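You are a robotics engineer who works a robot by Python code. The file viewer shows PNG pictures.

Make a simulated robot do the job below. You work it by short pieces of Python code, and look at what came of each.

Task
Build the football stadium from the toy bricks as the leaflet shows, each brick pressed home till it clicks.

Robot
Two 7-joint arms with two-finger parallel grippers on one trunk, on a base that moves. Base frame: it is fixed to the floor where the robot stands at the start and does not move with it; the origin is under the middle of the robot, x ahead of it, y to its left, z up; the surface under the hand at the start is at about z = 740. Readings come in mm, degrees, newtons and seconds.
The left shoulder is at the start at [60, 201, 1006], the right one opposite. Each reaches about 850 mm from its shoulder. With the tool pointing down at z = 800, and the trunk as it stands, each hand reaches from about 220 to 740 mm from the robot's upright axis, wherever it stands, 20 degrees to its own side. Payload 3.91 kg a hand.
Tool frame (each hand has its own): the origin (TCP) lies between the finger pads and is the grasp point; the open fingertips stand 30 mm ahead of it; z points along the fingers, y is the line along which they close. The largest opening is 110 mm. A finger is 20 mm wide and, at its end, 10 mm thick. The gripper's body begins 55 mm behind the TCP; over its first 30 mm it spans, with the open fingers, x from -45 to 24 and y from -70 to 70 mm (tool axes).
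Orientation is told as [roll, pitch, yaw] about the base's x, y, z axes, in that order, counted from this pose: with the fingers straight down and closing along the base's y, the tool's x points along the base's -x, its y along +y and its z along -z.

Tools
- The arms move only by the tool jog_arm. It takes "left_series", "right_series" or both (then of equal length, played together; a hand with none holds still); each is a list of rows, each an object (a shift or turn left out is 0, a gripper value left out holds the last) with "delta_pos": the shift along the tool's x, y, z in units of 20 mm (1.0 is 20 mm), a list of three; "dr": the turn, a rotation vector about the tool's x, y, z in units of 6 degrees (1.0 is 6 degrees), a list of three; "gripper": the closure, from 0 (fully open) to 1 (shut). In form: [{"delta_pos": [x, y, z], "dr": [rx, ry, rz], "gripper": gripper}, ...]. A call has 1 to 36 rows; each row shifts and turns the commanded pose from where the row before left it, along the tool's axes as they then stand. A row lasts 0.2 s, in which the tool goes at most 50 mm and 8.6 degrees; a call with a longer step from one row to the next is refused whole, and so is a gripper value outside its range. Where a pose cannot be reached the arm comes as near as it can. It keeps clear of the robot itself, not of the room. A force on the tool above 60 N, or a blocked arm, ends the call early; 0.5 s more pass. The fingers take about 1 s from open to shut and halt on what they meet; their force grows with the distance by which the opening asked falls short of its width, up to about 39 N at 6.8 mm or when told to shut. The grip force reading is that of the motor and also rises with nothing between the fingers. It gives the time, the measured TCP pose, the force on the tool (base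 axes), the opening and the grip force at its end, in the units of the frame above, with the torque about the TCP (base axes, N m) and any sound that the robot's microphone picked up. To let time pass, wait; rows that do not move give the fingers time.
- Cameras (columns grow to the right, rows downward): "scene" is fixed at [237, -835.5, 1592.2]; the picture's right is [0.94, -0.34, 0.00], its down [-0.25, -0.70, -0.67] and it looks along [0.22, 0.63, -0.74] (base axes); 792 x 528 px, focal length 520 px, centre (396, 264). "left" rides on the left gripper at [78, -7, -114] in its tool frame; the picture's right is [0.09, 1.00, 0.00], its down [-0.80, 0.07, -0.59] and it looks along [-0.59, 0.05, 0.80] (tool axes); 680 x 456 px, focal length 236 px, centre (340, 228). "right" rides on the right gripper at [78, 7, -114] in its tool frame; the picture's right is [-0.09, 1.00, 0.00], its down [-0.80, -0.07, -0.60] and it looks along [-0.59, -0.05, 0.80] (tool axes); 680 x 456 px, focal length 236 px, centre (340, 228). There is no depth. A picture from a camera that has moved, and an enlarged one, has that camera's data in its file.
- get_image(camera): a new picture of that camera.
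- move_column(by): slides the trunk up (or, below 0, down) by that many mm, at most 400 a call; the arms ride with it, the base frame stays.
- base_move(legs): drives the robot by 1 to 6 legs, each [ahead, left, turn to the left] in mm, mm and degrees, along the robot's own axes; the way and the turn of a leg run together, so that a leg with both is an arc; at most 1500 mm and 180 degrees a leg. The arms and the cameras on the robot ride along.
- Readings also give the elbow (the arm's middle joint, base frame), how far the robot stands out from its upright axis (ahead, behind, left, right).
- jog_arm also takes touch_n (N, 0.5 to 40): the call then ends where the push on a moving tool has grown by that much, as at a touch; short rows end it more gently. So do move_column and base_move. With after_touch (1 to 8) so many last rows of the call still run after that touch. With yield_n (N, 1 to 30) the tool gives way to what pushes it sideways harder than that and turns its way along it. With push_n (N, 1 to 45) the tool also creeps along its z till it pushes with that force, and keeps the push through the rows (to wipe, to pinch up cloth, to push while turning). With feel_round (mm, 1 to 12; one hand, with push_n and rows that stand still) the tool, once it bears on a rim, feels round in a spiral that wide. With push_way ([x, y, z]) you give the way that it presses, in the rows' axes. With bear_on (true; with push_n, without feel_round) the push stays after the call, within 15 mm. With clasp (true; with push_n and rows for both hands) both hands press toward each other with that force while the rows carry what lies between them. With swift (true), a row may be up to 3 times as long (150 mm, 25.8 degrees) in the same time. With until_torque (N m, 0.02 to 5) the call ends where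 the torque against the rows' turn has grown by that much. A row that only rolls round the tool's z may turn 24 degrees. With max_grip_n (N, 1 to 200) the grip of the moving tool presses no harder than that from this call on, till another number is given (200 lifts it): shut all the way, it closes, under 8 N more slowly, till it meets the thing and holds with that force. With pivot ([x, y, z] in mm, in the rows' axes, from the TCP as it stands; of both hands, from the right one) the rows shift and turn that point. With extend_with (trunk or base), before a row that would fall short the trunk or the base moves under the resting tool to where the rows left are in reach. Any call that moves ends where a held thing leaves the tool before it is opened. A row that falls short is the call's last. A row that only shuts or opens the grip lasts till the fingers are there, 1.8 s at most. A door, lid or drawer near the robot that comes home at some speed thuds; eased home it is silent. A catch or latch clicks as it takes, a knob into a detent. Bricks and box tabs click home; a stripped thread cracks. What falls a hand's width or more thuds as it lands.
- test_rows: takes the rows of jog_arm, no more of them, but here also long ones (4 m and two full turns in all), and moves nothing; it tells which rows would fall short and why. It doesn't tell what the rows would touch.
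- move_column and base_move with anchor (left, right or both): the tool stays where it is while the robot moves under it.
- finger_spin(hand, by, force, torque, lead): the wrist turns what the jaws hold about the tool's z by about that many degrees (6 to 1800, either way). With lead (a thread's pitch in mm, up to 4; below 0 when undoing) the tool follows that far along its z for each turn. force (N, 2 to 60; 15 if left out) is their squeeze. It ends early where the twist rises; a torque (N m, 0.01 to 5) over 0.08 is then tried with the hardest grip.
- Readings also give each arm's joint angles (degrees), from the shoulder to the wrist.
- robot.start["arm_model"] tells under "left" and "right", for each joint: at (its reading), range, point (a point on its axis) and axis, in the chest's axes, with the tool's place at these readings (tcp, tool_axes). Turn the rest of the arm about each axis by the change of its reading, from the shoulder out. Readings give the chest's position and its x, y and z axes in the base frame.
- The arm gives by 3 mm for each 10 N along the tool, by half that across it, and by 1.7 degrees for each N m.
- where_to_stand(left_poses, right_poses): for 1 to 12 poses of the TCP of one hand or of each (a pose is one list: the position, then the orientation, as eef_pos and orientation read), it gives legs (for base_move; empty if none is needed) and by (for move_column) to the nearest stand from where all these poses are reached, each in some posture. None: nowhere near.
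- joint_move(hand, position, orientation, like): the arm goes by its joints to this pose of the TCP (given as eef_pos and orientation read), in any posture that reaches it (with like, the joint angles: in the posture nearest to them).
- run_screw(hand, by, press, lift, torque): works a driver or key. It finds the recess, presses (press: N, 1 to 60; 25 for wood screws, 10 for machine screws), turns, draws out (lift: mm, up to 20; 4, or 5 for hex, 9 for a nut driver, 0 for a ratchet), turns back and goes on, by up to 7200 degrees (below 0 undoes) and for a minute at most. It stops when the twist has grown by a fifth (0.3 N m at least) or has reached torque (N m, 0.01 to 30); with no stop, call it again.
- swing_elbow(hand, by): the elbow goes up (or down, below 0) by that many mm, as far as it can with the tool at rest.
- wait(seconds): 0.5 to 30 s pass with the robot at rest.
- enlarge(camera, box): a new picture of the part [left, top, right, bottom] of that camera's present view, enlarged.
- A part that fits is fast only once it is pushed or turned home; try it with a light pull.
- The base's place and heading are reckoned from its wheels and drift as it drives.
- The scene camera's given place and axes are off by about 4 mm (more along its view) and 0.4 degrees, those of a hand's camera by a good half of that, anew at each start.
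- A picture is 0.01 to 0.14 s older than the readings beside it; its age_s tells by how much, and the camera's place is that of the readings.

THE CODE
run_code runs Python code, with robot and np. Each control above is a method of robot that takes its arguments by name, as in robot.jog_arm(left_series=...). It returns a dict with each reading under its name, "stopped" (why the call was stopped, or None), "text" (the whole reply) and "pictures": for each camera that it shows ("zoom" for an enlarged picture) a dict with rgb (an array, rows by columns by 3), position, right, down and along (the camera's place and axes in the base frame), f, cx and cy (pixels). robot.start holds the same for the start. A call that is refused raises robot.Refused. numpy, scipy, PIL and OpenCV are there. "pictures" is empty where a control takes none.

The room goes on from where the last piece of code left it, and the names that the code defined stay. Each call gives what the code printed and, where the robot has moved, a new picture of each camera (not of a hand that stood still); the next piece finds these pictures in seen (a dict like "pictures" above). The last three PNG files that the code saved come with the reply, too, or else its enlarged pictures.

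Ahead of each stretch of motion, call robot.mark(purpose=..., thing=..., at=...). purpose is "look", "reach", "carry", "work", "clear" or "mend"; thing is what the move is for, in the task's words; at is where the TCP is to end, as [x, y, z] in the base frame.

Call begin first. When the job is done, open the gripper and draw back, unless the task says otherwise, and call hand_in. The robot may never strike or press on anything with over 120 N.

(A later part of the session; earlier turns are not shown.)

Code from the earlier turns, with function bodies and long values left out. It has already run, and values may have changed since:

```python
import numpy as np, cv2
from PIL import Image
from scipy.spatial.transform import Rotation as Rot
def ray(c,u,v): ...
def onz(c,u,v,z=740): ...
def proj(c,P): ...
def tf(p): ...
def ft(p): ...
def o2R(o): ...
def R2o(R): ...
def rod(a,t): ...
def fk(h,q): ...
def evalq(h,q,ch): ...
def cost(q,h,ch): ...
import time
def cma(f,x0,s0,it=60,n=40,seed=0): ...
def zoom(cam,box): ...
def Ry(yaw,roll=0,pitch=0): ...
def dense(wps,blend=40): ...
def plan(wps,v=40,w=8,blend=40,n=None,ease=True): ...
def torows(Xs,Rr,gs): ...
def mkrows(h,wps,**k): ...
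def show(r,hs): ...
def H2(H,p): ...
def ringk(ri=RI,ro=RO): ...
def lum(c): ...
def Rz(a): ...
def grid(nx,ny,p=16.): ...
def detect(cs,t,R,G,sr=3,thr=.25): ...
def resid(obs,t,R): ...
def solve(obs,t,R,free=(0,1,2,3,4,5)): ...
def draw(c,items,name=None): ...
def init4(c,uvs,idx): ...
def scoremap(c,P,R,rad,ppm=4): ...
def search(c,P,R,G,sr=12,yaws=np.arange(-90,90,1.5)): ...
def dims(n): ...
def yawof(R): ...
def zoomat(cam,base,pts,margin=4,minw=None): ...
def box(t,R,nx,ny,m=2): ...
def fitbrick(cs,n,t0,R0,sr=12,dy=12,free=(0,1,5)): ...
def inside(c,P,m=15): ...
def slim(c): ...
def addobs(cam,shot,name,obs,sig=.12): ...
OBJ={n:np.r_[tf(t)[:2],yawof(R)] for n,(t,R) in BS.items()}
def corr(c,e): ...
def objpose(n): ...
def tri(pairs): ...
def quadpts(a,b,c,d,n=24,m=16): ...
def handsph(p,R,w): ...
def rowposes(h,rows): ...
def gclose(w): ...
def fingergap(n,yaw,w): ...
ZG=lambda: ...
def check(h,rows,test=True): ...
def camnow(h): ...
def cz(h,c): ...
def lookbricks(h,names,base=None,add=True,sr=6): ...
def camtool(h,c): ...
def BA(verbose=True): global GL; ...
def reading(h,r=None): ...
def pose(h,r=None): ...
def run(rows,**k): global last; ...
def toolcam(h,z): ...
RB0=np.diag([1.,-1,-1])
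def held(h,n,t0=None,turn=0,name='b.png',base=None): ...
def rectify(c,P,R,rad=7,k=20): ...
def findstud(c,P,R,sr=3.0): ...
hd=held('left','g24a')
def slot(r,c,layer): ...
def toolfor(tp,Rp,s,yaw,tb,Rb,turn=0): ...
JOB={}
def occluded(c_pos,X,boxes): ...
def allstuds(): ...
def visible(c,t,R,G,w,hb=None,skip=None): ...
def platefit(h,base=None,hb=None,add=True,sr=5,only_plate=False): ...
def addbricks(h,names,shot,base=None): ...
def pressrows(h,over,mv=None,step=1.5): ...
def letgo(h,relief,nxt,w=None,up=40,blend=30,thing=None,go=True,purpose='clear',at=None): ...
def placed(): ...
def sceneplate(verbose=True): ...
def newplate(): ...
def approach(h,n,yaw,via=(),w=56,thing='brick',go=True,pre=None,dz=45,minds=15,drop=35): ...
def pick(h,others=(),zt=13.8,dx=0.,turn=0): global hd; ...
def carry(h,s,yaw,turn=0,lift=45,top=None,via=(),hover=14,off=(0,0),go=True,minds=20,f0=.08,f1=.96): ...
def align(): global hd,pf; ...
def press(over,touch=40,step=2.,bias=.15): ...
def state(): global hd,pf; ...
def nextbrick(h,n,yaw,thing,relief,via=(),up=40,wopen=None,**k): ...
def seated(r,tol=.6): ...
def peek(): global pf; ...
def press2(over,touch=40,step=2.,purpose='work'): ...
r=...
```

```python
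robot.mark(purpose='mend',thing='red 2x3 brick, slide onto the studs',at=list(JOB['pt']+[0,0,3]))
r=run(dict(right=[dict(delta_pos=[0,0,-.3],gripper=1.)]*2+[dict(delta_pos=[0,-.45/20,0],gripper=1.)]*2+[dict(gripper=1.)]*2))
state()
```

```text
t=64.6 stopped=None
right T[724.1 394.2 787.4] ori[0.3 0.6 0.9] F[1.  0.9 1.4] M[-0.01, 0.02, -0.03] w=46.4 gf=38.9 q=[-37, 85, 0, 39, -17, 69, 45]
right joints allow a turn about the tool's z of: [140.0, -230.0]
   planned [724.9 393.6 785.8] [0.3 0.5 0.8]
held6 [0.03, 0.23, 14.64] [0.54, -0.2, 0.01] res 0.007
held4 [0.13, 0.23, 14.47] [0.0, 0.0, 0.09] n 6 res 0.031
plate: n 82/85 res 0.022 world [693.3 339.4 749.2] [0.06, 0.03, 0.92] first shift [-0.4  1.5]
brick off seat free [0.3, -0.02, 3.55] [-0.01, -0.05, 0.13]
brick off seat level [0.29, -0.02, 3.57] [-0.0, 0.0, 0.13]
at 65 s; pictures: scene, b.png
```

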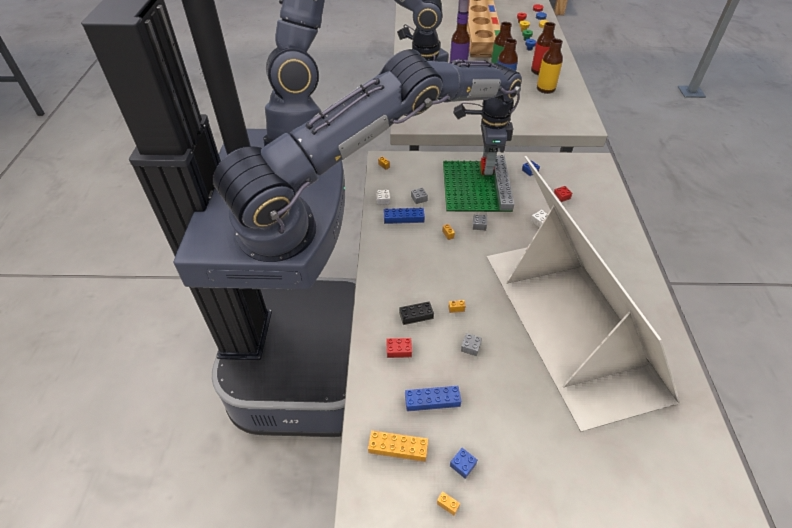

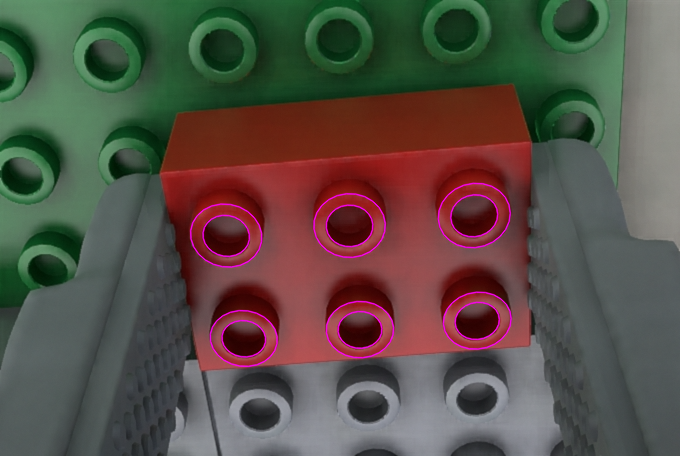

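```python
def push(d,touch=40,step=2.):
    h=JOB['h'];n=int(np.ceil(d/step));robot.mark(purpose='work',thing='press the '+JOB['thing']+' home',at=list(JOB['pt']))
    r=run({h:[dict(delta_pos=[0,0,d/n/20],gripper=1.)]*n+[dict(gripper=1.)]*2},touch_n=touch);state();return r
r=push(12)
if seated(r):
    o=OBJ['r23b'];r=nextbrick('right','r23b',o[2]-90,'red 2x3 brick',9.5,via=[(ft([610,200,840]),Ry(-30),gclose(68))],w=72,drop=12,dz=40,minds=22)
    newplate()
```

```text
t=66.4 stopped=None
right T[724.7 394.2 784.9] ori[0.3 0.5 0.9] F[-5.4 -1.6 19. ] M[-0.08, 0.1, -0.03] w=46.4 gf=39.0 q=[-37, 86, 0, 39, -17, 69, 45]
right joints allow a turn about the tool's z of: [140.0, -230.0]
heard: click
   planned [724.8 393.7 773.8] [0.3 0.5 0.8]
held6 [0.01, 0.21, 14.63] [0.68, -0.18, 0.0] res 0.012
held4 [0.13, 0.21, 14.43] [0.0, 0.0, 0.07] n 6 res 0.039
plate: n 82/84 res 0.026 world [694.  338.3 750.8] [-0.02, -0.0, 1.02] first shift [ 0.8 -0.4]
brick off seat free [0.29, -0.01, -0.15] [-0.01, -0.3, 0.05]
brick off seat level [0.24, -0.0, -0.06] [0.0, 0.0, 0.06]
SEATED
finger gap (np.float64(52.5), 'k24')
rows 21 clear of stand 94, of other arm 86; every row is in reach
t=67.5 stopped=None
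right T[724.8 394.1 785.1] ori[0.2 0.5 0.9] F[-0.2  0.1  0.5] M[0.0, 0.0, 0.02] w=61.3 gf=0.1 q=[-37, 85, 0, 40, -17, 69, 45]
right joints allow a turn about the tool's z of: [140.0, -230.0]
   planned [724.9 393.6 783.3] [0.3 0.5 0.8]
t=72.2 stopped=None
right T[ 512.9 -153.1  821. ] ori[ -0.1  -0.3 -86.5] F[ 0.9 -0.4 -0.5] M[0.01, 0.0, -0.02] w=72.5 gf=0.1 q=[-3, 22, -36, 125, -11, 27, 66]
right joints allow a turn about the tool's z of: [180.0, -270.0]
   planned [ 512.5 -153.1  817. ] [  0.    0.  -86.5]
scene plate [693.59, 338.36, 749.96] 0.94 model [693.38, 338.4, 0.83] 118 118 0.05
at 72 s; pictures: scene, right, b.png
```

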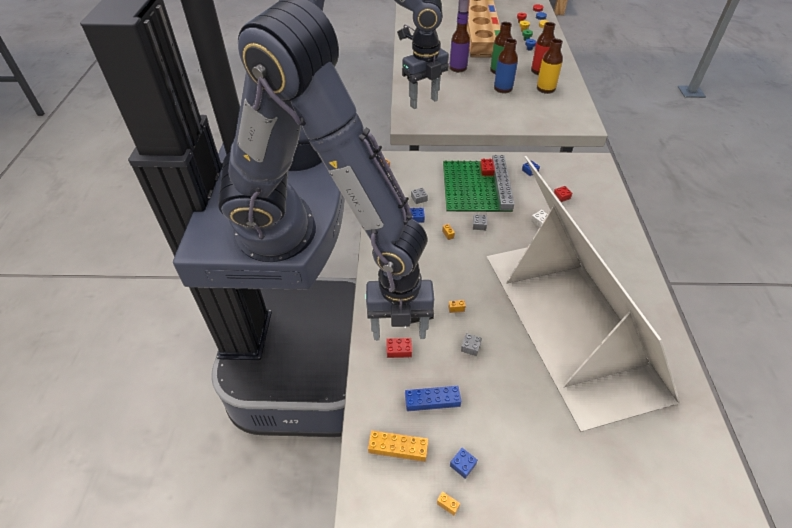

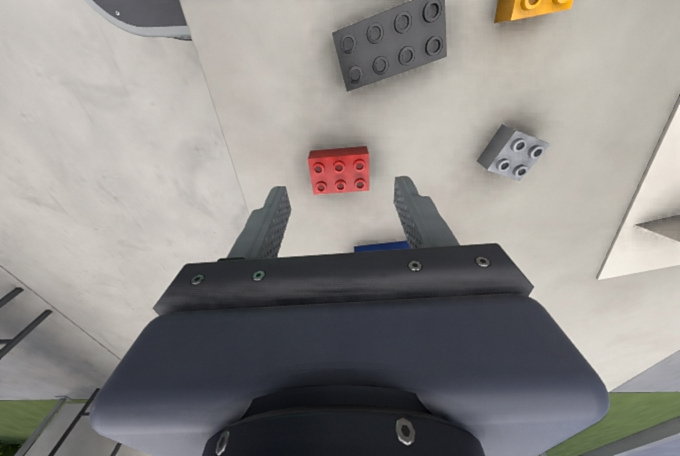

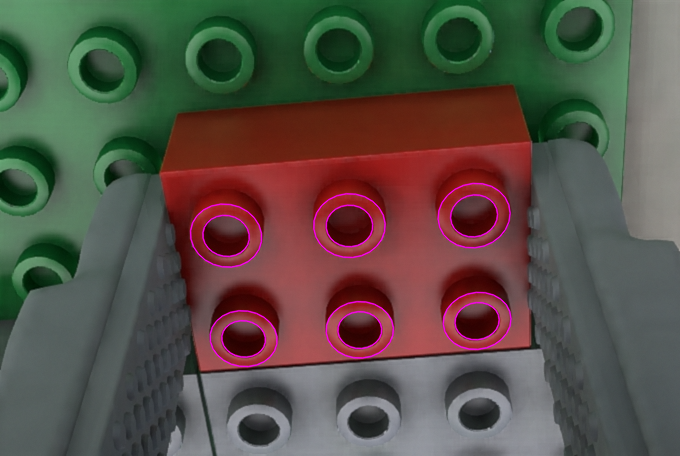

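```python
def setdown(zc=2.,bias=.1):
    h=JOB['h'];pt,Rt=JOB['mv'];up=JOB['up'];H0=-(pt@up);off=JOB['off'];b=np.zeros(3)
    if np.linalg.norm(off)>0: b=JOB['Rp']@np.r_[off/np.linalg.norm(off)*bias,0]
    assert np.linalg.norm(pt+up*H0)<10 and Rot.from_matrix(Rt).magnitude()<np.radians(3)
    lat=pt+up*H0;Xs=[np.zeros(3),lat*.85+b-up*(H0-8.5)*.55,pt+b+up*8,pt+b+up*6,pt+b+up*4,pt+b+up*zc]
    rows=torows(np.array(Xs),np.array([np.eye(3)]+[Rt]*(len(Xs)-1)),np.ones(len(Xs)))
    robot.mark(purpose='carry',thing=JOB['thing'],at=list(JOB['pt']));JOB['zc']=zc
    r=run({h:rows},touch_n=12);assert r['stopped'] is None
    state();return offs()
def offs():
    t=hd['t6'] if len(hd['obs'])>=6 else hd['t'];return pf['R'].T@(t-pf['t'])-JOB['s']
def slide(e,gain=.85):
    h=JOB['h'];d=-(pf['R']@np.r_[e[:2],0])*gain
    robot.mark(purpose='work',thing='ease the '+JOB['thing']+' onto the studs',at=list(JOB['pt']))
    r=run({h:[dict(delta_pos=[float(x) for x in d/40],gripper=1.)]*2+[dict(gripper=1.)]});state();return offs()
def seat(over):
    e=setdown()
    for i in range(3):
        if np.linalg.norm(e[:2])<.55 and e[2]<4.9: break
        assert np.linalg.norm(e[:2])<3 and e[2]<6
        e=slide(e)
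    else: assert np.linalg.norm(e[:2])<.55
    JOB['over']=over;r=push(over+JOB['zc']);return seated(r)
pick('right',['k24','g22c'],turn=90)
r=carry('right',slot(2.5,9,0),0,turn=90,off=(-5.5,0))
```

```text
r23b [ 511.5 -154.2  762.8] d [-1.  -1.1  0. ] yaw 3.4 s 0.67 n 6 res 0.03
k24 [543.8 -71.9 762.8] d [-1.1 -1.3  0. ] yaw 15.9 s 0.36 n 7 res 0.04
g22c [ 648.7 -142.8  762.8] d [-1.1 -1.2  0. ] yaw -19.0 s 0.68 n 4 res 0.01
shot err [0.75, -0.53, -0.71, 0.03, -0.02, -0.02] move [ -0.6   0.2 -43.4] CE [-0.57, 0.68, -3.96, -0.02, 0.08, -0.02]
t=74.5 stopped=None
right T[ 511.6 -151.9  778. ] ori[ -0.1   0.2 -87. ] F[ 0.2 -0.1  1.7] M[-0.01, -0.01, -0.02] w=46.4 gf=38.4 q=[5, 29, -31, 125, -7, 19, 62]
right joints allow a turn about the tool's z of: [180.0, -290.0]
   planned [ 512.3 -153.4  776.5] [  0.   -0.  -86.6]
held6 [-0.65, 0.31, 14.21] [0.72, 0.09, 0.12] res 0.016
held4 [-0.52, 0.32, 14.0] [0.0, 0.0, 0.08] n 6 res 0.041
rows 15 clear of stand 35, of other arm 173; every row is in reach
t=78.0 stopped=None
right T[720.4 282.7 799.8] ori[-0.1 -0.2  0.5] F[ 0.9  0.3 -0.4] M[0.01, 0.03, -0.04] w=46.4 gf=38.6 q=[-30, 68, -1, 67, -20, 56, 42]
right joints allow a turn about the tool's z of: [170.0, -230.0]
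   planned [720.5 282.5 797.1] [-0.   0.   0.8]
held6 [-0.67, 0.31, 14.36] [0.54, -0.04, 0.16] res 0.010
held4 [-0.57, 0.31, 14.2] [0.0, 0.0, 0.17] n 6 res 0.031
plate: n 72/78 res 0.025 world [693.5 338.6 750.5] [0.09, -0.02, 0.86] first shift [-0.1  0.2]
brick off seat (plate axes) [-4.38, 0.46, 15.64] tool move [-4.52, -0.45, 15.65] turn [-0.1, 0.75, -0.12]
shot err [-0.04, -0.16, 0.43, 0.01, -0.02, -0.08]
at 78 s; pictures: scene, right, b.png, a.png
```

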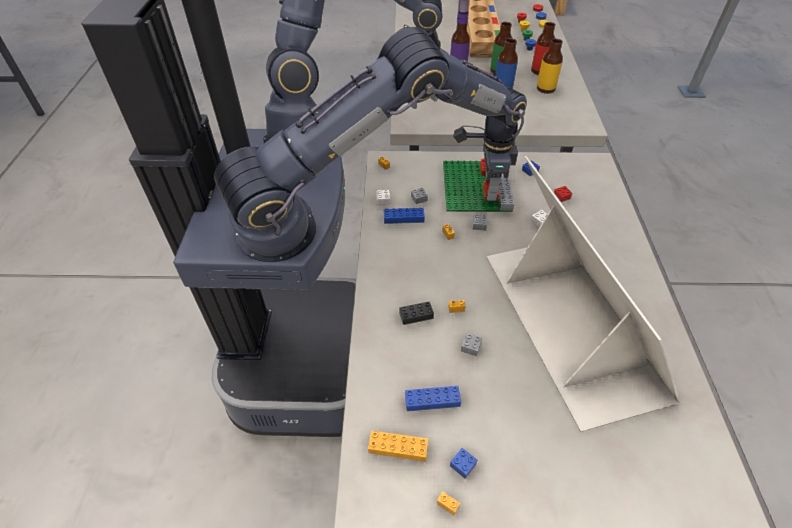

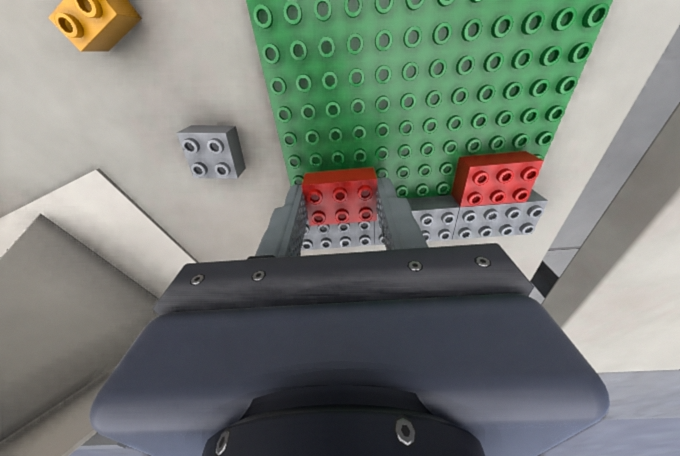

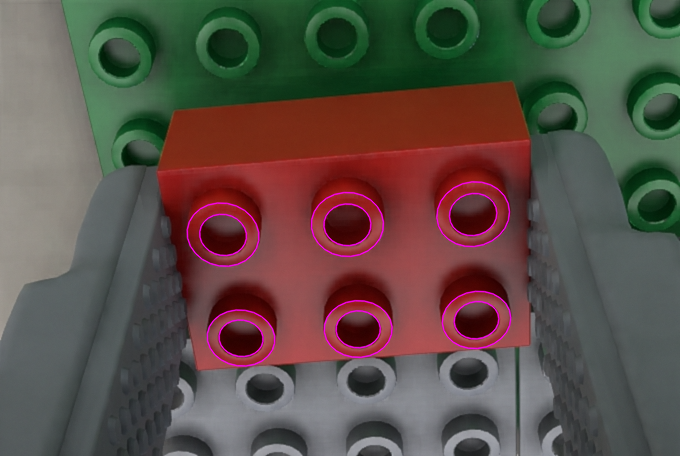

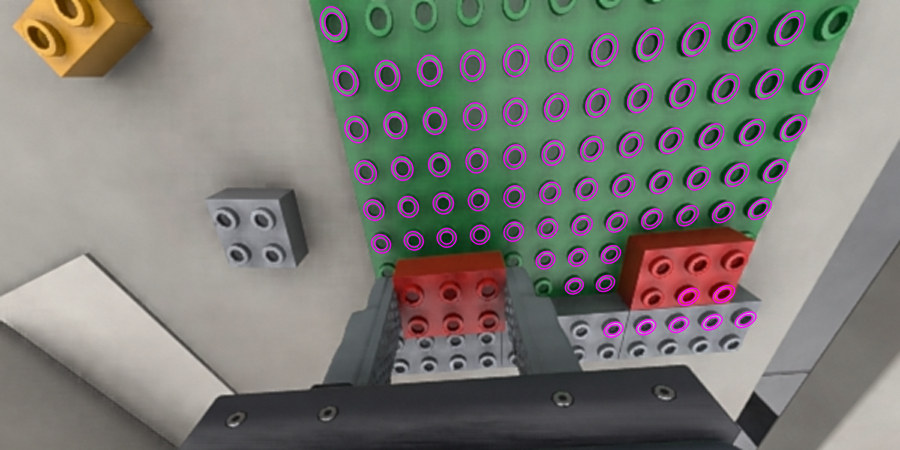

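```python
pt,Rt=JOB['mv'];Rt2=Rot.from_rotvec(Rot.from_matrix(Rt).as_rotvec()*[1,.6,1]).as_matrix()
JOB['mv']=(pt+Rt@JOB['tb']-Rt2@JOB['tb']+JOB['Rp']@[.25,0,0],Rt2)
if seat(10):
    o=OBJ['b26b'];r=nextbrick('right','b26b',o[2],'blue 2x6 brick',9,via=[(ft([600,150,838]),None,gclose(58))],drop=12,dz=40,minds=22)
    newplate()
```

```text
t=79.2 stopped=None
right T[725.7 283.  788. ] ori[0.3 0.5 0.6] F[-1.4 -0.9  4.3] M[-0.07, 0.04, 0.06] w=46.4 gf=38.8 q=[-29, 70, -1, 65, -19, 56, 41]
right joints allow a turn about the tool's z of: [160.0, -230.0]
   planned [726.  282.6 785.5] [0.1 0.2 0.8]
held6 [-0.7, 0.28, 14.41] [0.48, -0.06, 0.16] res 0.011
held4 [-0.6, 0.29, 14.26] [0.0, 0.0, 0.18] n 6 res 0.028
plate: n 67/72 res 0.023 world [694.1 338.3 749.6] [0.13, -0.01, 1.05] first shift [ 0.4 -0.3]
brick off seat free [0.27, -0.05, 3.47] [0.21, -0.04, -0.12]
brick off seat level [0.28, -0.05, 3.47] [0.0, 0.0, -0.2]
t=81.0 stopped=None
right T[726.9 283.2 784. ] ori[0.3 0.3 0.6] F[-5.6 -1.5 22.1] M[-0.16, 0.12, 0.03] w=46.4 gf=39.2 q=[-29, 71, -1, 64, -20, 56, 41]
right joints allow a turn about the tool's z of: [160.0, -230.0]
heard: click
   planned [725.9 282.6 773.5] [0.1 0.2 0.8]
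held6 [-0.68, 0.29, 14.37] [0.57, -0.15, 0.16] res 0.013
held4 [-0.58, 0.29, 14.2] [0.0, 0.0, 0.21] n 6 res 0.034
plate: n 69/74 res 0.026 world [694.9 338.5 749.2] [0.01, -0.03, 0.95] first shift [ 1.1 -0.2]
brick off seat free [0.19, 0.01, -0.13] [0.03, -0.33, -0.05]
brick off seat level [0.14, 0.02, -0.04] [0.0, 0.0, -0.07]
SEATED
finger gap (np.float64(36.6), 'o26')
rows 20 clear of stand 73, of other arm 179; every row is in reach
t=82.7 stopped=None
right T[726.9 281.7 783.5] ori[0.2 0.3 0.6] F[ 0.7 -0.7  0.4] M[-0.03, 0.03, 0.02] w=61.1 gf=0.0 q=[-29, 70, -1, 65, -20, 56, 41]
right joints allow a turn about the tool's z of: [160.0, -230.0]
   planned [726.  282.6 782.5] [0.1 0.2 0.8]
t=87.3 stopped=None
right T[ 573.2 -256.1  815.6] ori[0.2 0.1 7.1] F[ 0.  -0.6 -0.5] M[-0.01, 0.03, -0.04] w=56.4 gf=0.0 q=[32, 28, -7, 102, -20, 40, -30]
right joints allow a turn about the tool's z of: [270.0, -160.0]
   planned [ 574.3 -255.8  816.9] [-0.   0.   7.1]
scene plate [694.65, 339.52, 749.89] 0.96 model [693.56, 338.4, 0.92] 116 116 0.05
at 87 s; pictures: scene, right, b.png
```

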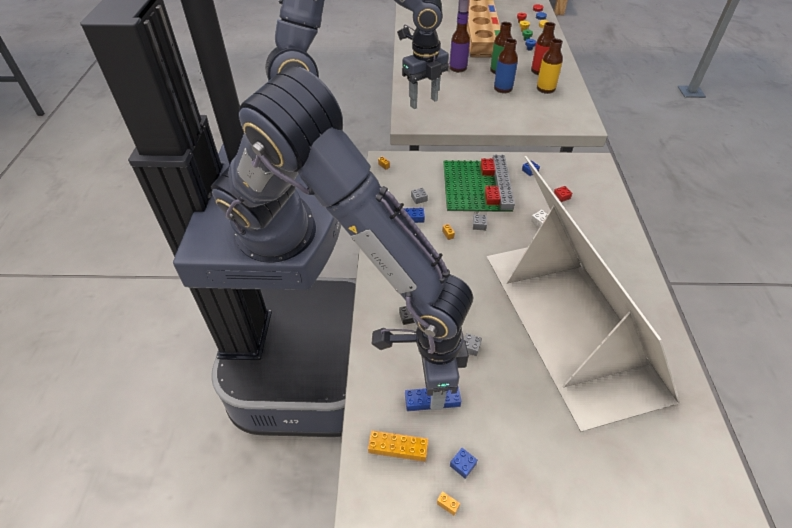

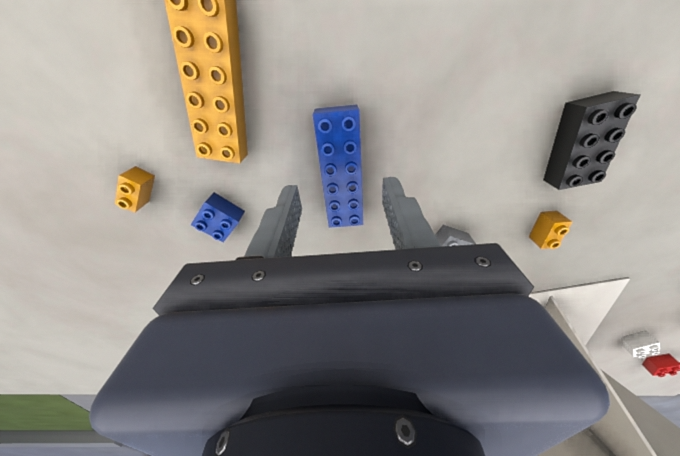

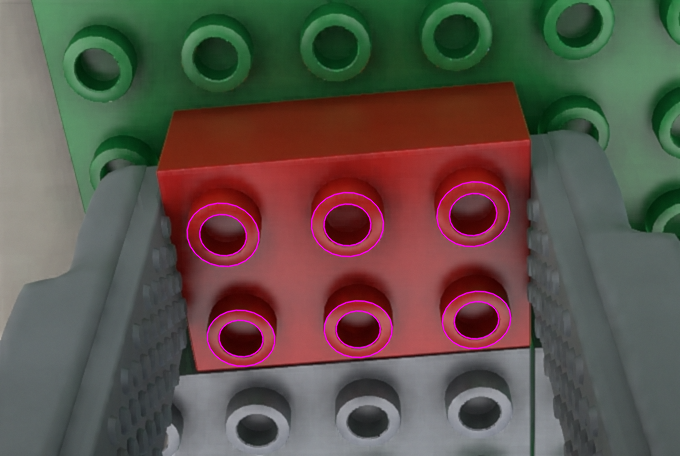

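```python
pick('right',['o26','b22a','o12d','k24','o12c'])
r=carry('right',slot(.5,8.5,1),-90,via=[(630,160,836)])
```

```text
b26b [ 573.6 -256.4  762.7] d [-0.8 -0.5  0. ] yaw 7.0 s 0.61 n 12 res 0.08
o26 [ 515.5 -343.4  762.7] d [-0.8  0.   0. ] yaw -6.9 s 0.66 n 10 res 0.04
b22a [ 621.4 -368.4  762.7] d [-1.1 -0.1  0. ] yaw -39.3 s 0.53 n 4 res 0.03
o12d [ 594.6 -431.7  762.7] d [-1.1  0.1  0. ] yaw -32.1 s 0.52 n 2 res 0.02
k24 [544.3 -72.1 762.7] d [-0.4 -1.4  0. ] yaw 15.8 s 0.41 n 8 res 0.09
o12c [625.5 -53.4 762.7] d [-0.9 -1.8  0. ] yaw 7.4 s 0.49 n 2 res 0.05
shot err [0.04, 0.51, -0.32, -0.04, 0.11, -0.04] move [ -1.2   1.2 -38.2] CE [-0.58, 0.73, -3.97, -0.03, 0.08, -0.03]
t=89.2 stopped=None
right T[ 572.7 -255.4  778.1] ori[0.1 0.1 7.2] F[-0.9 -0.2 -0.1] M[-0.02, 0.0, -0.01] w=30.5 gf=38.8 q=[32, 32, -8, 102, -20, 35, -30]
right joints allow a turn about the tool's z of: [270.0, -170.0]
   planned [ 574.3 -255.9  776.5] [0.  0.  7.1]
held6 [0.88, 0.32, 13.63] [0.02, 0.31, 0.9] res 0.018
held4 [1.05, 0.34, 13.29] [0.0, 0.0, 0.88] n 12 res 0.035
rows 18 clear of stand 57, of other arm 161; every row is in reach
t=94.0 stopped=None
right T[759.5 291.7 816.8] ori[ -0.1  -0.2 -90. ] F[-0.1 -0.2 -0.1] M[0.02, -0.02, 0.03] w=30.5 gf=39.0 q=[-39, 74, -23, 53, 5, 64, 117]
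right joints allow a turn about the tool's z of: [60.0, -310.0]
   planned [759.1 291.5 815.6] [  0.    0.  -89.9]
held6 [0.74, 0.31, 13.71] [0.04, 0.34, 0.83] res 0.021
held4 [0.93, 0.33, 13.35] [0.0, 0.0, 0.81] n 12 res 0.037
plate: n 67/68 res 0.022 world [696.1 339.5 749.4] [0.01, 0.06, 0.96] first shift [1.9 0.1]
brick off seat (plate axes) [-0.62, -0.66, 13.95] tool move [0.59, 0.61, 13.95] turn [-0.02, 0.56, 0.01]
shot err [-1.27, 0.33, -0.39, -0.02, 0.01, 0.02]
at 94 s; pictures: scene, right, b.png, a.png
```

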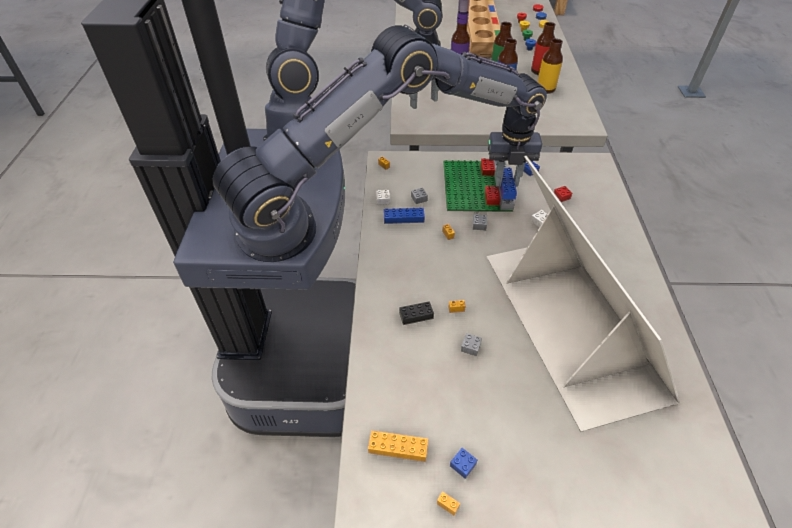

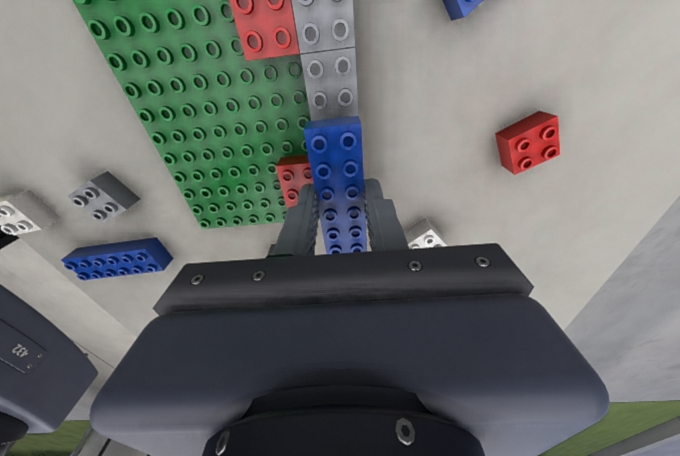

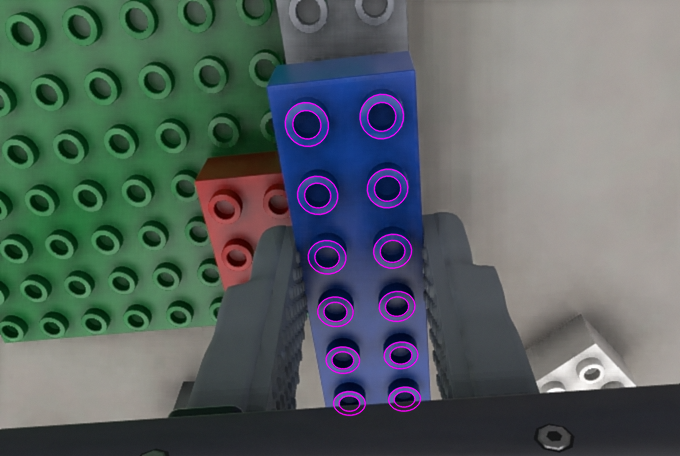

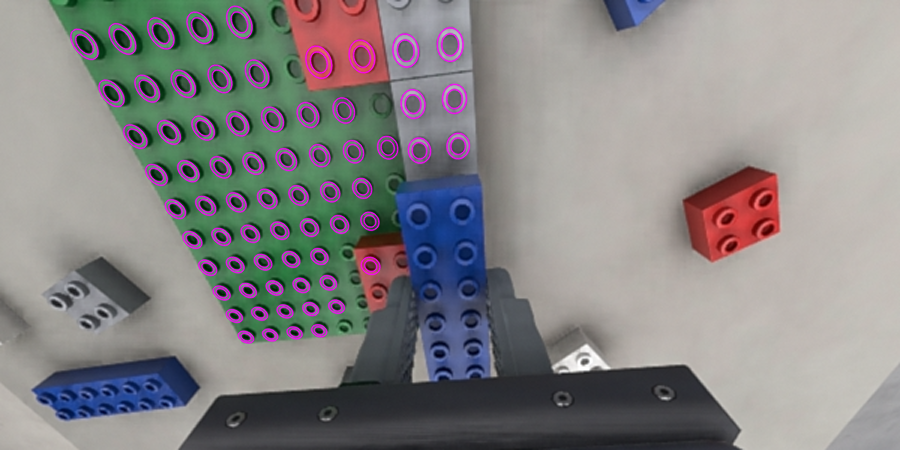

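```python
if seat(18):
    o=OBJ['g22c'];r=nextbrick('right','g22c',o[2]-90,'grey 2x2 brick',17,via=[(ft([640,180,850]),None,gclose(52))],drop=12,dz=40,minds=22)
    newplate()
```

```text
t=95.3 stopped=None
right T[759.  292.5 806.7] ori[ -0.1   0.4 -90. ] F[-0.5  0.4  3.4] M[-0.01, 0.02, 0.0] w=30.5 gf=39.0 q=[-38, 75, -23, 54, 6, 63, 117]
right joints allow a turn about the tool's z of: [70.0, -310.0]
   planned [759.4 291.8 804. ] [ -0.    0.3 -89.9]
held6 [0.71, 0.23, 13.73] [0.02, 0.35, 0.79] res 0.022
held4 [0.9, 0.24, 13.35] [0.0, 0.0, 0.78] n 12 res 0.037
plate: n 67/68 res 0.021 world [694.6 339.  750.3] [0.02, -0.04, 1.04] first shift [-0.3 -0.6]
brick off seat free [0.04, -0.07, 3.79] [0.09, 0.06, -0.01]
brick off seat level [0.03, -0.13, 3.69] [-0.0, 0.0, 0.0]
t=97.9 stopped=None
right T[760.7 292.3 802.8] ori[ -0.1   0.4 -89.8] F[-9.1 -3.7 35.6] M[-0.12, 0.3, 0.17] w=30.5 gf=39.0 q=[-38, 76, -23, 52, 6, 63, 117]
right joints allow a turn about the tool's z of: [70.0, -310.0]
heard: click
   planned [759.4 291.9 784. ] [ -0.    0.3 -89.9]
held6 [0.7, 0.19, 13.3] [-0.06, 0.36, 0.46] res 0.020
held4 [0.9, 0.21, 12.91] [0.0, 0.0, 0.44] n 12 res 0.038
plate: n 66/68 res 0.023 world [695.8 340.2 749.9] [0.03, 0.11, 0.96] first shift [1.1 0.7]
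brick off seat free [-0.01, 0.06, 0.24] [-0.01, -0.16, -0.06]
brick off seat level [-0.01, 0.06, 0.25] [0.0, 0.0, -0.07]
SEATED
finger gap (np.float64(54.9), 'k24')
rows 18 clear of stand 48, of other arm 165; every row is in reach
t=99.0 stopped=None
right T[758.2 292.9 802.3] ori[  0.    0.3 -90.2] F[-0.2  0.3  0.1] M[0.0, 0.0, -0.01] w=45.4 gf=0.0 q=[-38, 76, -23, 54, 6, 62, 117]
right joints allow a turn about the tool's z of: [70.0, -310.0]
   planned [759.4 291.8 801. ] [ -0.    0.3 -89.9]
t=103.2 stopped=None
right T[ 647.  -139.8  815.7] ori[  -0.2    0.3 -109.2] F[ 0.2 -0.2 -0.2] M[0.0, 0.02, 0.06] w=56.4 gf=0.1 q=[-6, 38, -33, 100, 2, 40, 88]
right joints allow a turn about the tool's z of: [130.0, -300.0]
   planned [ 649.6 -142.   816.9] [   0.    0. -109.]
scene plate [695.7, 341.09, 749.85] 0.54 model [694.81, 339.48, 0.93] 49 114 0.07
at 103 s; pictures: scene, right, b.png
```

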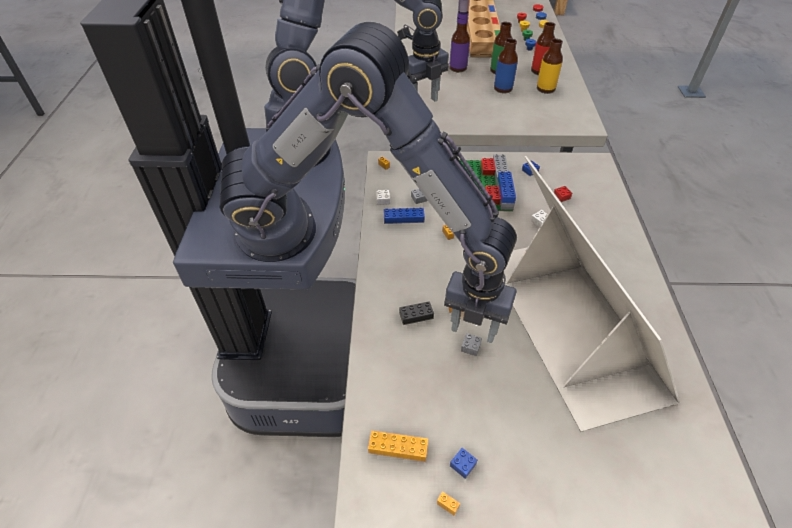

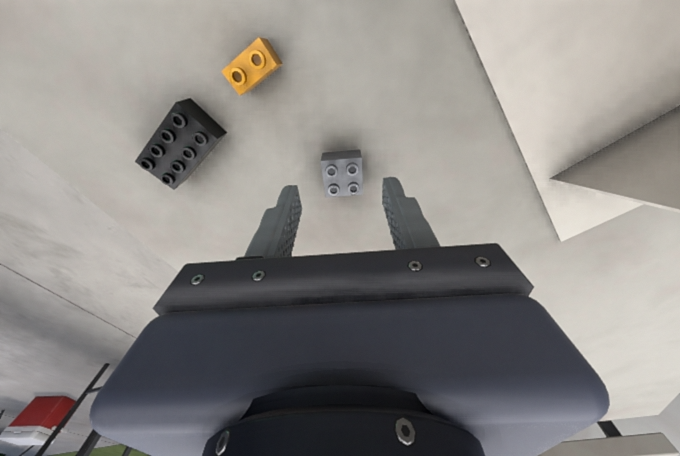

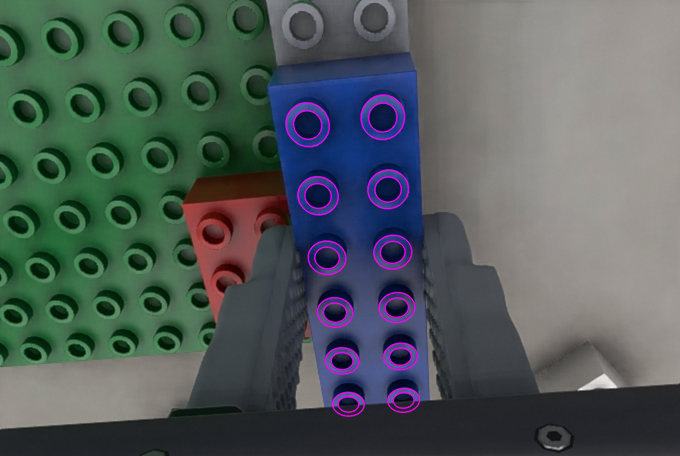

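```python
def testgrasp(h,n,yaw,via=()):
    o=OBJ[n];g=ft([o[0],o[1],ZG()-.5]);rows=mkrows(h,list(via)+[(g+[0,0,55],Ry(yaw)),(g,None)]);return check(h,rows)
o=OBJ['b26a'];ds,do,ok=testgrasp('left','b26a',o[2])
if ok: r=approach('left','b26a',o[2],thing='blue 2x6 brick',drop=15,dz=40)
```

```text
rows 11 clear of stand 189, of other arm 210; every row is in reach
finger gap (np.float64(23.4), 'g22a')
rows 11 clear of stand 189, of other arm 208; every row is in reach
t=105.9 stopped=None
left T[513.9 211.1 816.6] ori[ 0.1 -0.3  4.1] F[ 0.  -0.6  0.1] M[0.01, 0.0, -0.03] w=55.6 gf=0.1 q=[-41, 43, -6, 121, -25, 30, 63]
left joints allow a turn about the tool's z of: [270.0, -190.0]
   planned [513.5 213.2 816.9] [0.  0.  4.1]
at 106 s; pictures: scene, left
```

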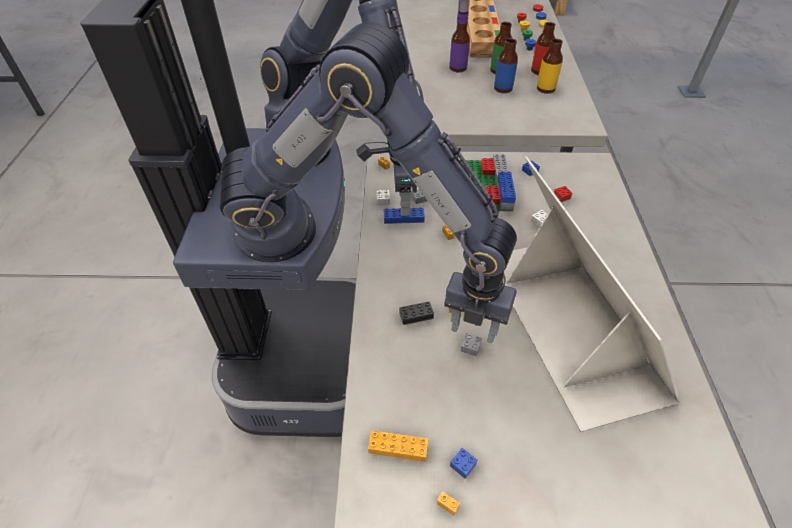

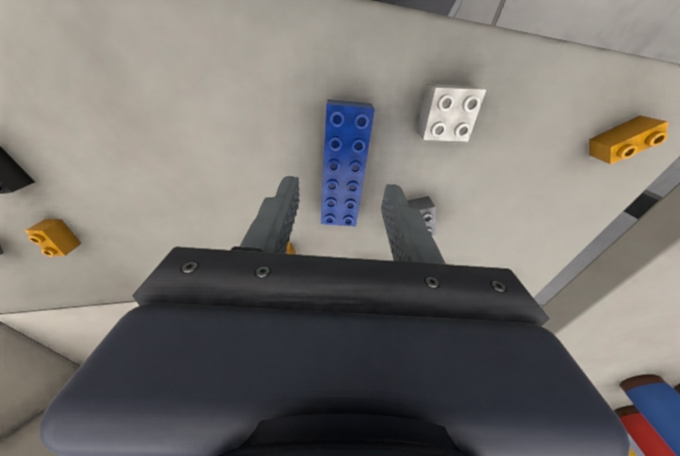

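```python
pick('left',['w22a','o12a'])
r=carry('left',slot(.5,2.5,1),-90,off=(0,6),via=[(690,385,838)],f1=1.)
```

```text
b26a [512.1 214.  762.7] d [-1.4  0.7  0. ] yaw 4.2 s 0.63 n 12 res 0.02
w22a [459.6 277.9 762.7] d [-1.4  0.6  0. ] yaw -82.7 s 0.73 n 4 res 0.01
o12a [455.8 414.6 762.7] d [-1.5  0.8  0. ] yaw -47.6 s 0.54 n 2 res 0.01
shot err [-0.53, 0.74, 0.43, -0.01, -0.07, 0.01] move [ -0.8   0.8 -39. ] CE [-1.39, 0.43, 2.53, -0.13, -0.15, -0.09]
t=109.1 stopped=None
left T[512.6 212.4 778.4] ori[-0.   0.3  4.4] F[0.8 1.3 0.1] M[0.01, 0.02, -0.01] w=30.3 gf=39.1 q=[-40, 50, -8, 121, -26, 24, 64]
left joints allow a turn about the tool's z of: [270.0, -190.0]
   planned [513.4 213.2 776.5] [-0.   0.   4.1]
held6 [-1.46, -0.8, 14.41] [0.04, 0.26, 0.37] res 0.009
held4 [-1.31, -0.81, 14.13] [0.0, 0.0, 0.38] n 12 res 0.026
rows 14 clear of stand 174, of other arm 213; every row is in reach
t=112.4 stopped=None
left T[759.3 398.  816.1] ori[ -0.2  -0.1 -89.8] F[0.  0.5 0.2] M[0.0, -0.02, 0.01] w=30.3 gf=38.9 q=[9, 53, 18, 78, -41, 59, -64]
left joints allow a turn about the tool's z of: [120.0, -290.0]
   planned [759.9 397.  816.4] [  0.    0.  -89.8]
held6 [-1.5, -0.8, 14.42] [0.06, 0.26, 0.35] res 0.029
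held4 [-1.36, -0.81, 14.14] [0.0, 0.0, 0.36] n 12 res 0.038
plate: n 37/37 res 0.017 world [694.2 341.8 749.9] [-0.03, -0.2, 0.43] first shift [-1.2  1. ]
brick off seat (plate axes) [-0.17, 7.14, 11.95] tool move [-7.21, 0.18, 11.95] turn [-0.33, 0.39, 0.08]
shot err [1.16, 0.5, 0.33, 0.02, -0.01, -0.12]
at 112 s; pictures: scene, left, b.png, a.png
```

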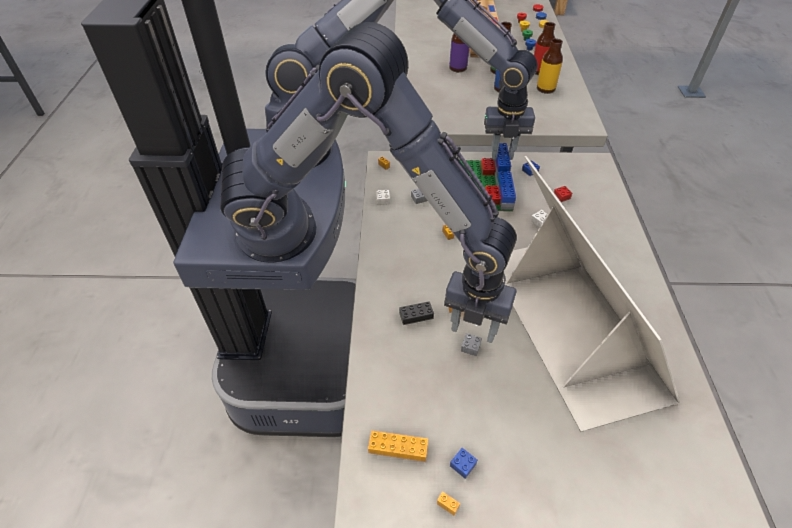

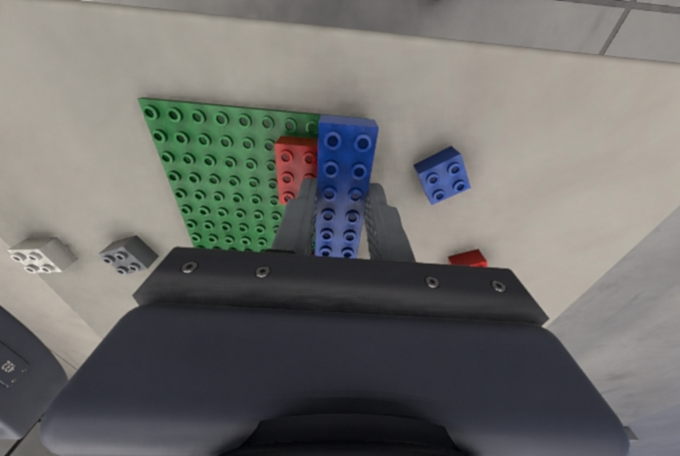

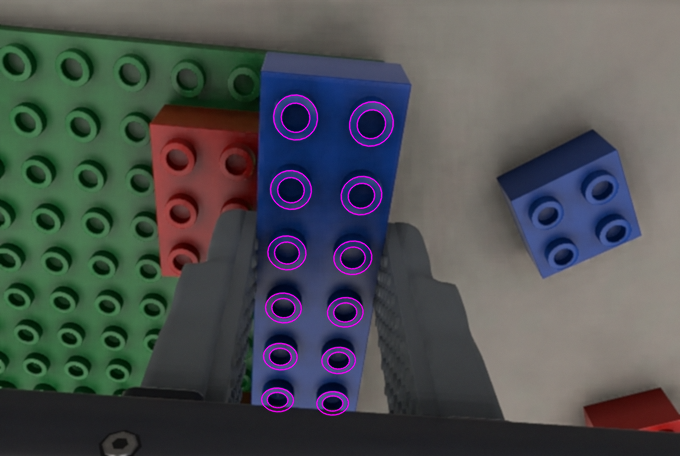

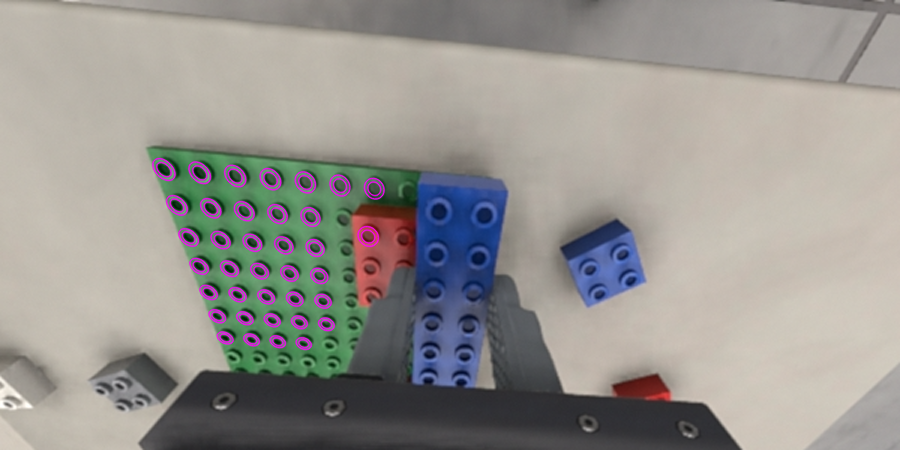

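```python
if seat(18):
    o=OBJ['g22a'];r=nextbrick('left','g22a',o[2],'grey 2x2 brick',17,via=[(ft([620,320,845]),Ry(-75),gclose(52))],drop=0,dz=40,minds=22)
    newplate()
```

```text
t=113.7 stopped=None
left T[760.  390.6 807.3] ori[  0.2   0.2 -89.7] F[ 1.4 -0.6  1.5] M[0.01, 0.0, 0.0] w=30.3 gf=39.0 q=[8, 54, 17, 79, -42, 57, -62]
left joints allow a turn about the tool's z of: [120.0, -290.0]
   planned [759.6 391.4 805. ] [  0.2   0.2 -89.8]
held6 [-1.52, -0.49, 14.49] [0.06, 0.31, 0.36] res 0.030
held4 [-1.35, -0.51, 14.16] [0.0, 0.0, 0.38] n 12 res 0.044
plate: n 39/39 res 0.017 world [694.9 340.3 749.4] [0.0, -0.11, 0.59] first shift [-0.3 -0.5]
brick off seat free [-0.36, -0.15, 4.0] [-0.14, -0.12, 0.06]
brick off seat level [-0.37, -0.07, 4.15] [0.0, 0.0, 0.06]
t=116.2 stopped=None
left T[759.3 389.  802.7] ori[  0.2   0.2 -89.7] F[-5.5  5.9 37.7] M[0.17, 0.27, -0.05] w=30.3 gf=39.1 q=[8, 54, 17, 78, -42, 57, -62]
left joints allow a turn about the tool's z of: [120.0, -290.0]
heard: click
   planned [759.6 391.5 785. ] [  0.2   0.2 -89.8]
held6 [-1.49, -0.49, 14.17] [0.29, 0.39, 0.33] res 0.023
held4 [-1.27, -0.52, 13.76] [0.0, 0.0, 0.36] n 12 res 0.047
plate: n 40/40 res 0.020 world [694.5 340.8 750.7] [-0.03, 0.14, 0.58] first shift [-1.4 -0.7]
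brick off seat free [0.01, -0.02, 0.05] [-0.08, 0.02, 0.01]
brick off seat level [0.01, 0.03, 0.13] [0.0, 0.0, 0.02]
SEATED
finger gap (np.float64(21.5), 'plate')
rows 12 clear of stand 186, of other arm 277; every row is in reach
t=117.3 stopped=None
left T[759.2 388.6 803.2] ori[  0.2   0.2 -89.7] F[-1.   0.2  0.4] M[-0.02, -0.01, -0.06] w=45.6 gf=0.0 q=[8, 54, 17, 79, -42, 57, -62]
left joints allow a turn about the tool's z of: [120.0, -290.0]
   planned [759.6 391.4 802. ] [  0.2   0.2 -89.8]
t=120.0 stopped=None
left T[548.6 283.9 817.7] ori[  0.    0.  -67.3] F[ 0.1  0.3 -0.2] M[-0.02, -0.01, -0.03] w=56.5 gf=0.1 q=[-13, 38, 11, 122, -44, 37, -6]
left joints allow a turn about the tool's z of: [190.0, -270.0]
   planned [549.6 285.8 816.9] [ -0.   -0.  -67.2]
scene plate [695.84, 340.79, 749.84] 0.56 model [695.57, 341.19, 0.54] 51 116 0.06
at 120 s; pictures: scene, left, b.png
```

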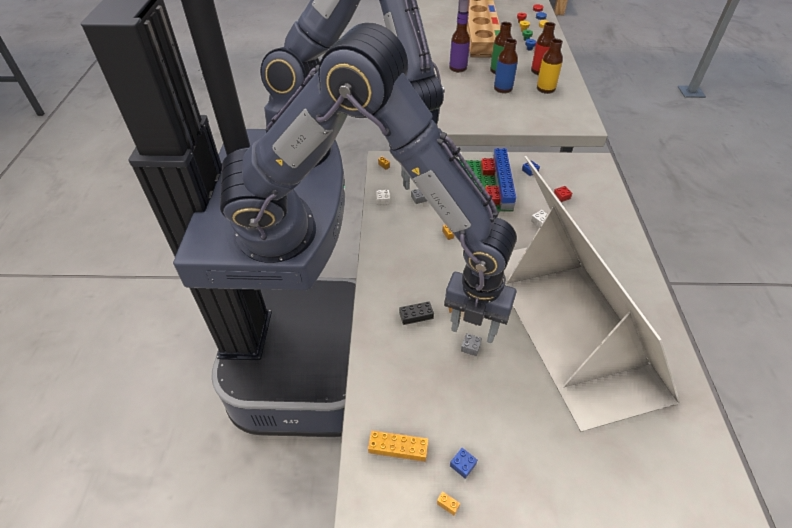

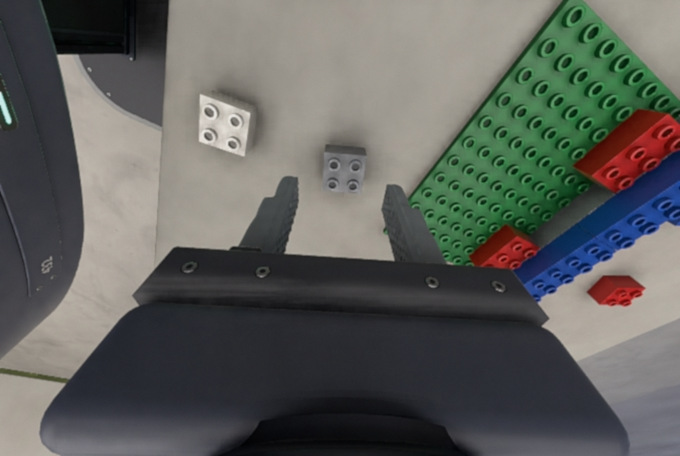

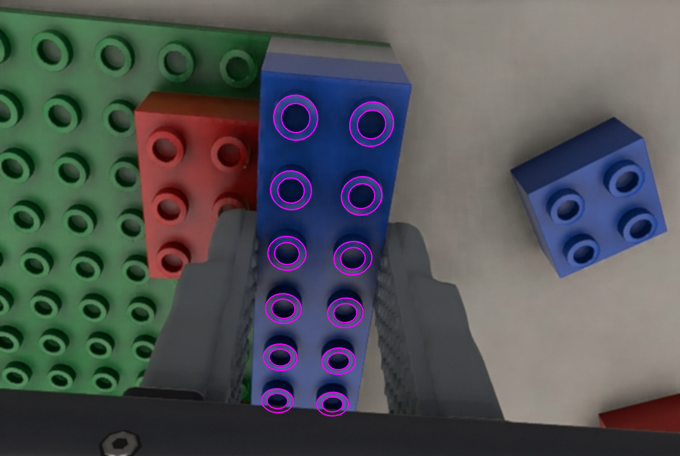

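```python
TILT=Rot.from_euler('y',-.32,degrees=True).as_matrix()
def held(h,n,t0=None,turn=0,name='b.png',base=None):
    base=base or seen[h];nx,ny=dims(n);G=grid(nx,ny);R0=TILT@RB0@Rz(turn);t0=np.array([0,0,14.2]) if t0 is None else t0
    z=zoomat(h,toolcam(h,base),box(t0,R0,nx,ny,6),margin=6);c=toolcam(h,z)
    t,R,s=search(c,t0,R0,G,4,np.arange(-3,3.1,1))
    obs=detect([c],t,R,G,2,.22)
    if len(obs)>=4:
        for it in range(2): t,R=solve(obs,t,R,(0,1,2,5));obs=detect([c],t,R,G,1.,.22)
        t6,R6=solve(obs,t,R);e=resid(obs,t6,R6).std()
        print('held6',t6.round(2).tolist(),Rot.from_matrix(R0.T@R6).as_euler('xyz',degrees=True).round(2).tolist(),'res %.3f'%e,end='; ')
    else: t,R=solve(obs,t,R,(0,1,5));t6,R6=t,R
    print('held4',t.round(2).tolist(),Rot.from_matrix(R0.T@R).as_euler('xyz',degrees=True).round(2).tolist(),'n',len(obs),'res %.3f'%resid(obs,t,R).std())
    Image.fromarray(draw(c,[(t,R,G)])).save(name)
    return dict(t=t,R=R,t6=t6,R6=R6,obs=obs,c=c,z=z)
pick('left',['w22a'])
r=carry('left',slot(.5,.5,2),-90)
```

```text
g22a [549.6 284.8 762.7] d [-0. -1.  0.] yaw -67.1 s 0.71 n 4 res 0.01
w22a [461.  276.4 762.7] d [ 0.1 -1.   0. ] yaw -82.7 s 0.73 n 4 res 0.02
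shot err [0.38, -0.47, -0.59, 0.03, 0.01, 0.01] move [  0.6   1.8 -41. ] CE [-1.06, 0.36, 2.44, -0.11, -0.15, -0.13]
t=122.1 stopped=None
left T[548.9 286.2 777.9] ori[ -0.1   0.3 -67. ] F[-0.2 -0.6 -0.1] M[0.0, -0.02, -0.02] w=30.5 gf=38.4 q=[-14, 45, 6, 121, -50, 31, -1]
left joints allow a turn about the tool's z of: [190.0, -280.0]
   planned [549.6 285.8 776.4] [  0.    0.  -67.1]
held6 [-0.57, -0.53, 13.84] [-0.16, 0.48, 0.25] res 0.002; held4 [-0.41, -0.55, 13.57] [0.0, 0.0, 0.22] n 4 res 0.021
rows 10 clear of stand 195, of other arm 274; every row is in reach
t=125.3 stopped=None
left T[760.3 422.2 836.8] ori[ -0.2   0.1 -89.4] F[ 0.2  0.5 -0.6] M[0.02, -0.01, 0.03] w=30.5 gf=38.4 q=[11, 50, 17, 78, -39, 61, -67]
left joints allow a turn about the tool's z of: [110.0, -300.0]
   planned [759.5 421.8 835. ] [  0.    0.3 -89.6]
held6 [-0.68, -0.53, 14.01] [-0.05, 0.82, 0.19] res 0.000; held4 [-0.4, -0.56, 13.54] [0.0, 0.0, 0.19] n 4 res 0.035
plate: n 34/34 res 0.018 world [694.3 340.7 749.8] [-0.03, 0.05, 0.53] first shift [-1.3  0.1]
brick off seat (plate axes) [0.31, 1.16, 14.04] tool move [-1.24, -0.31, 14.03] turn [-0.14, 0.18, 0.18]
shot err [1.07, 0.09, -0.12, 0.01, 0.05, -0.0]
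at 125 s; pictures: scene, left, b.png, a.png
```

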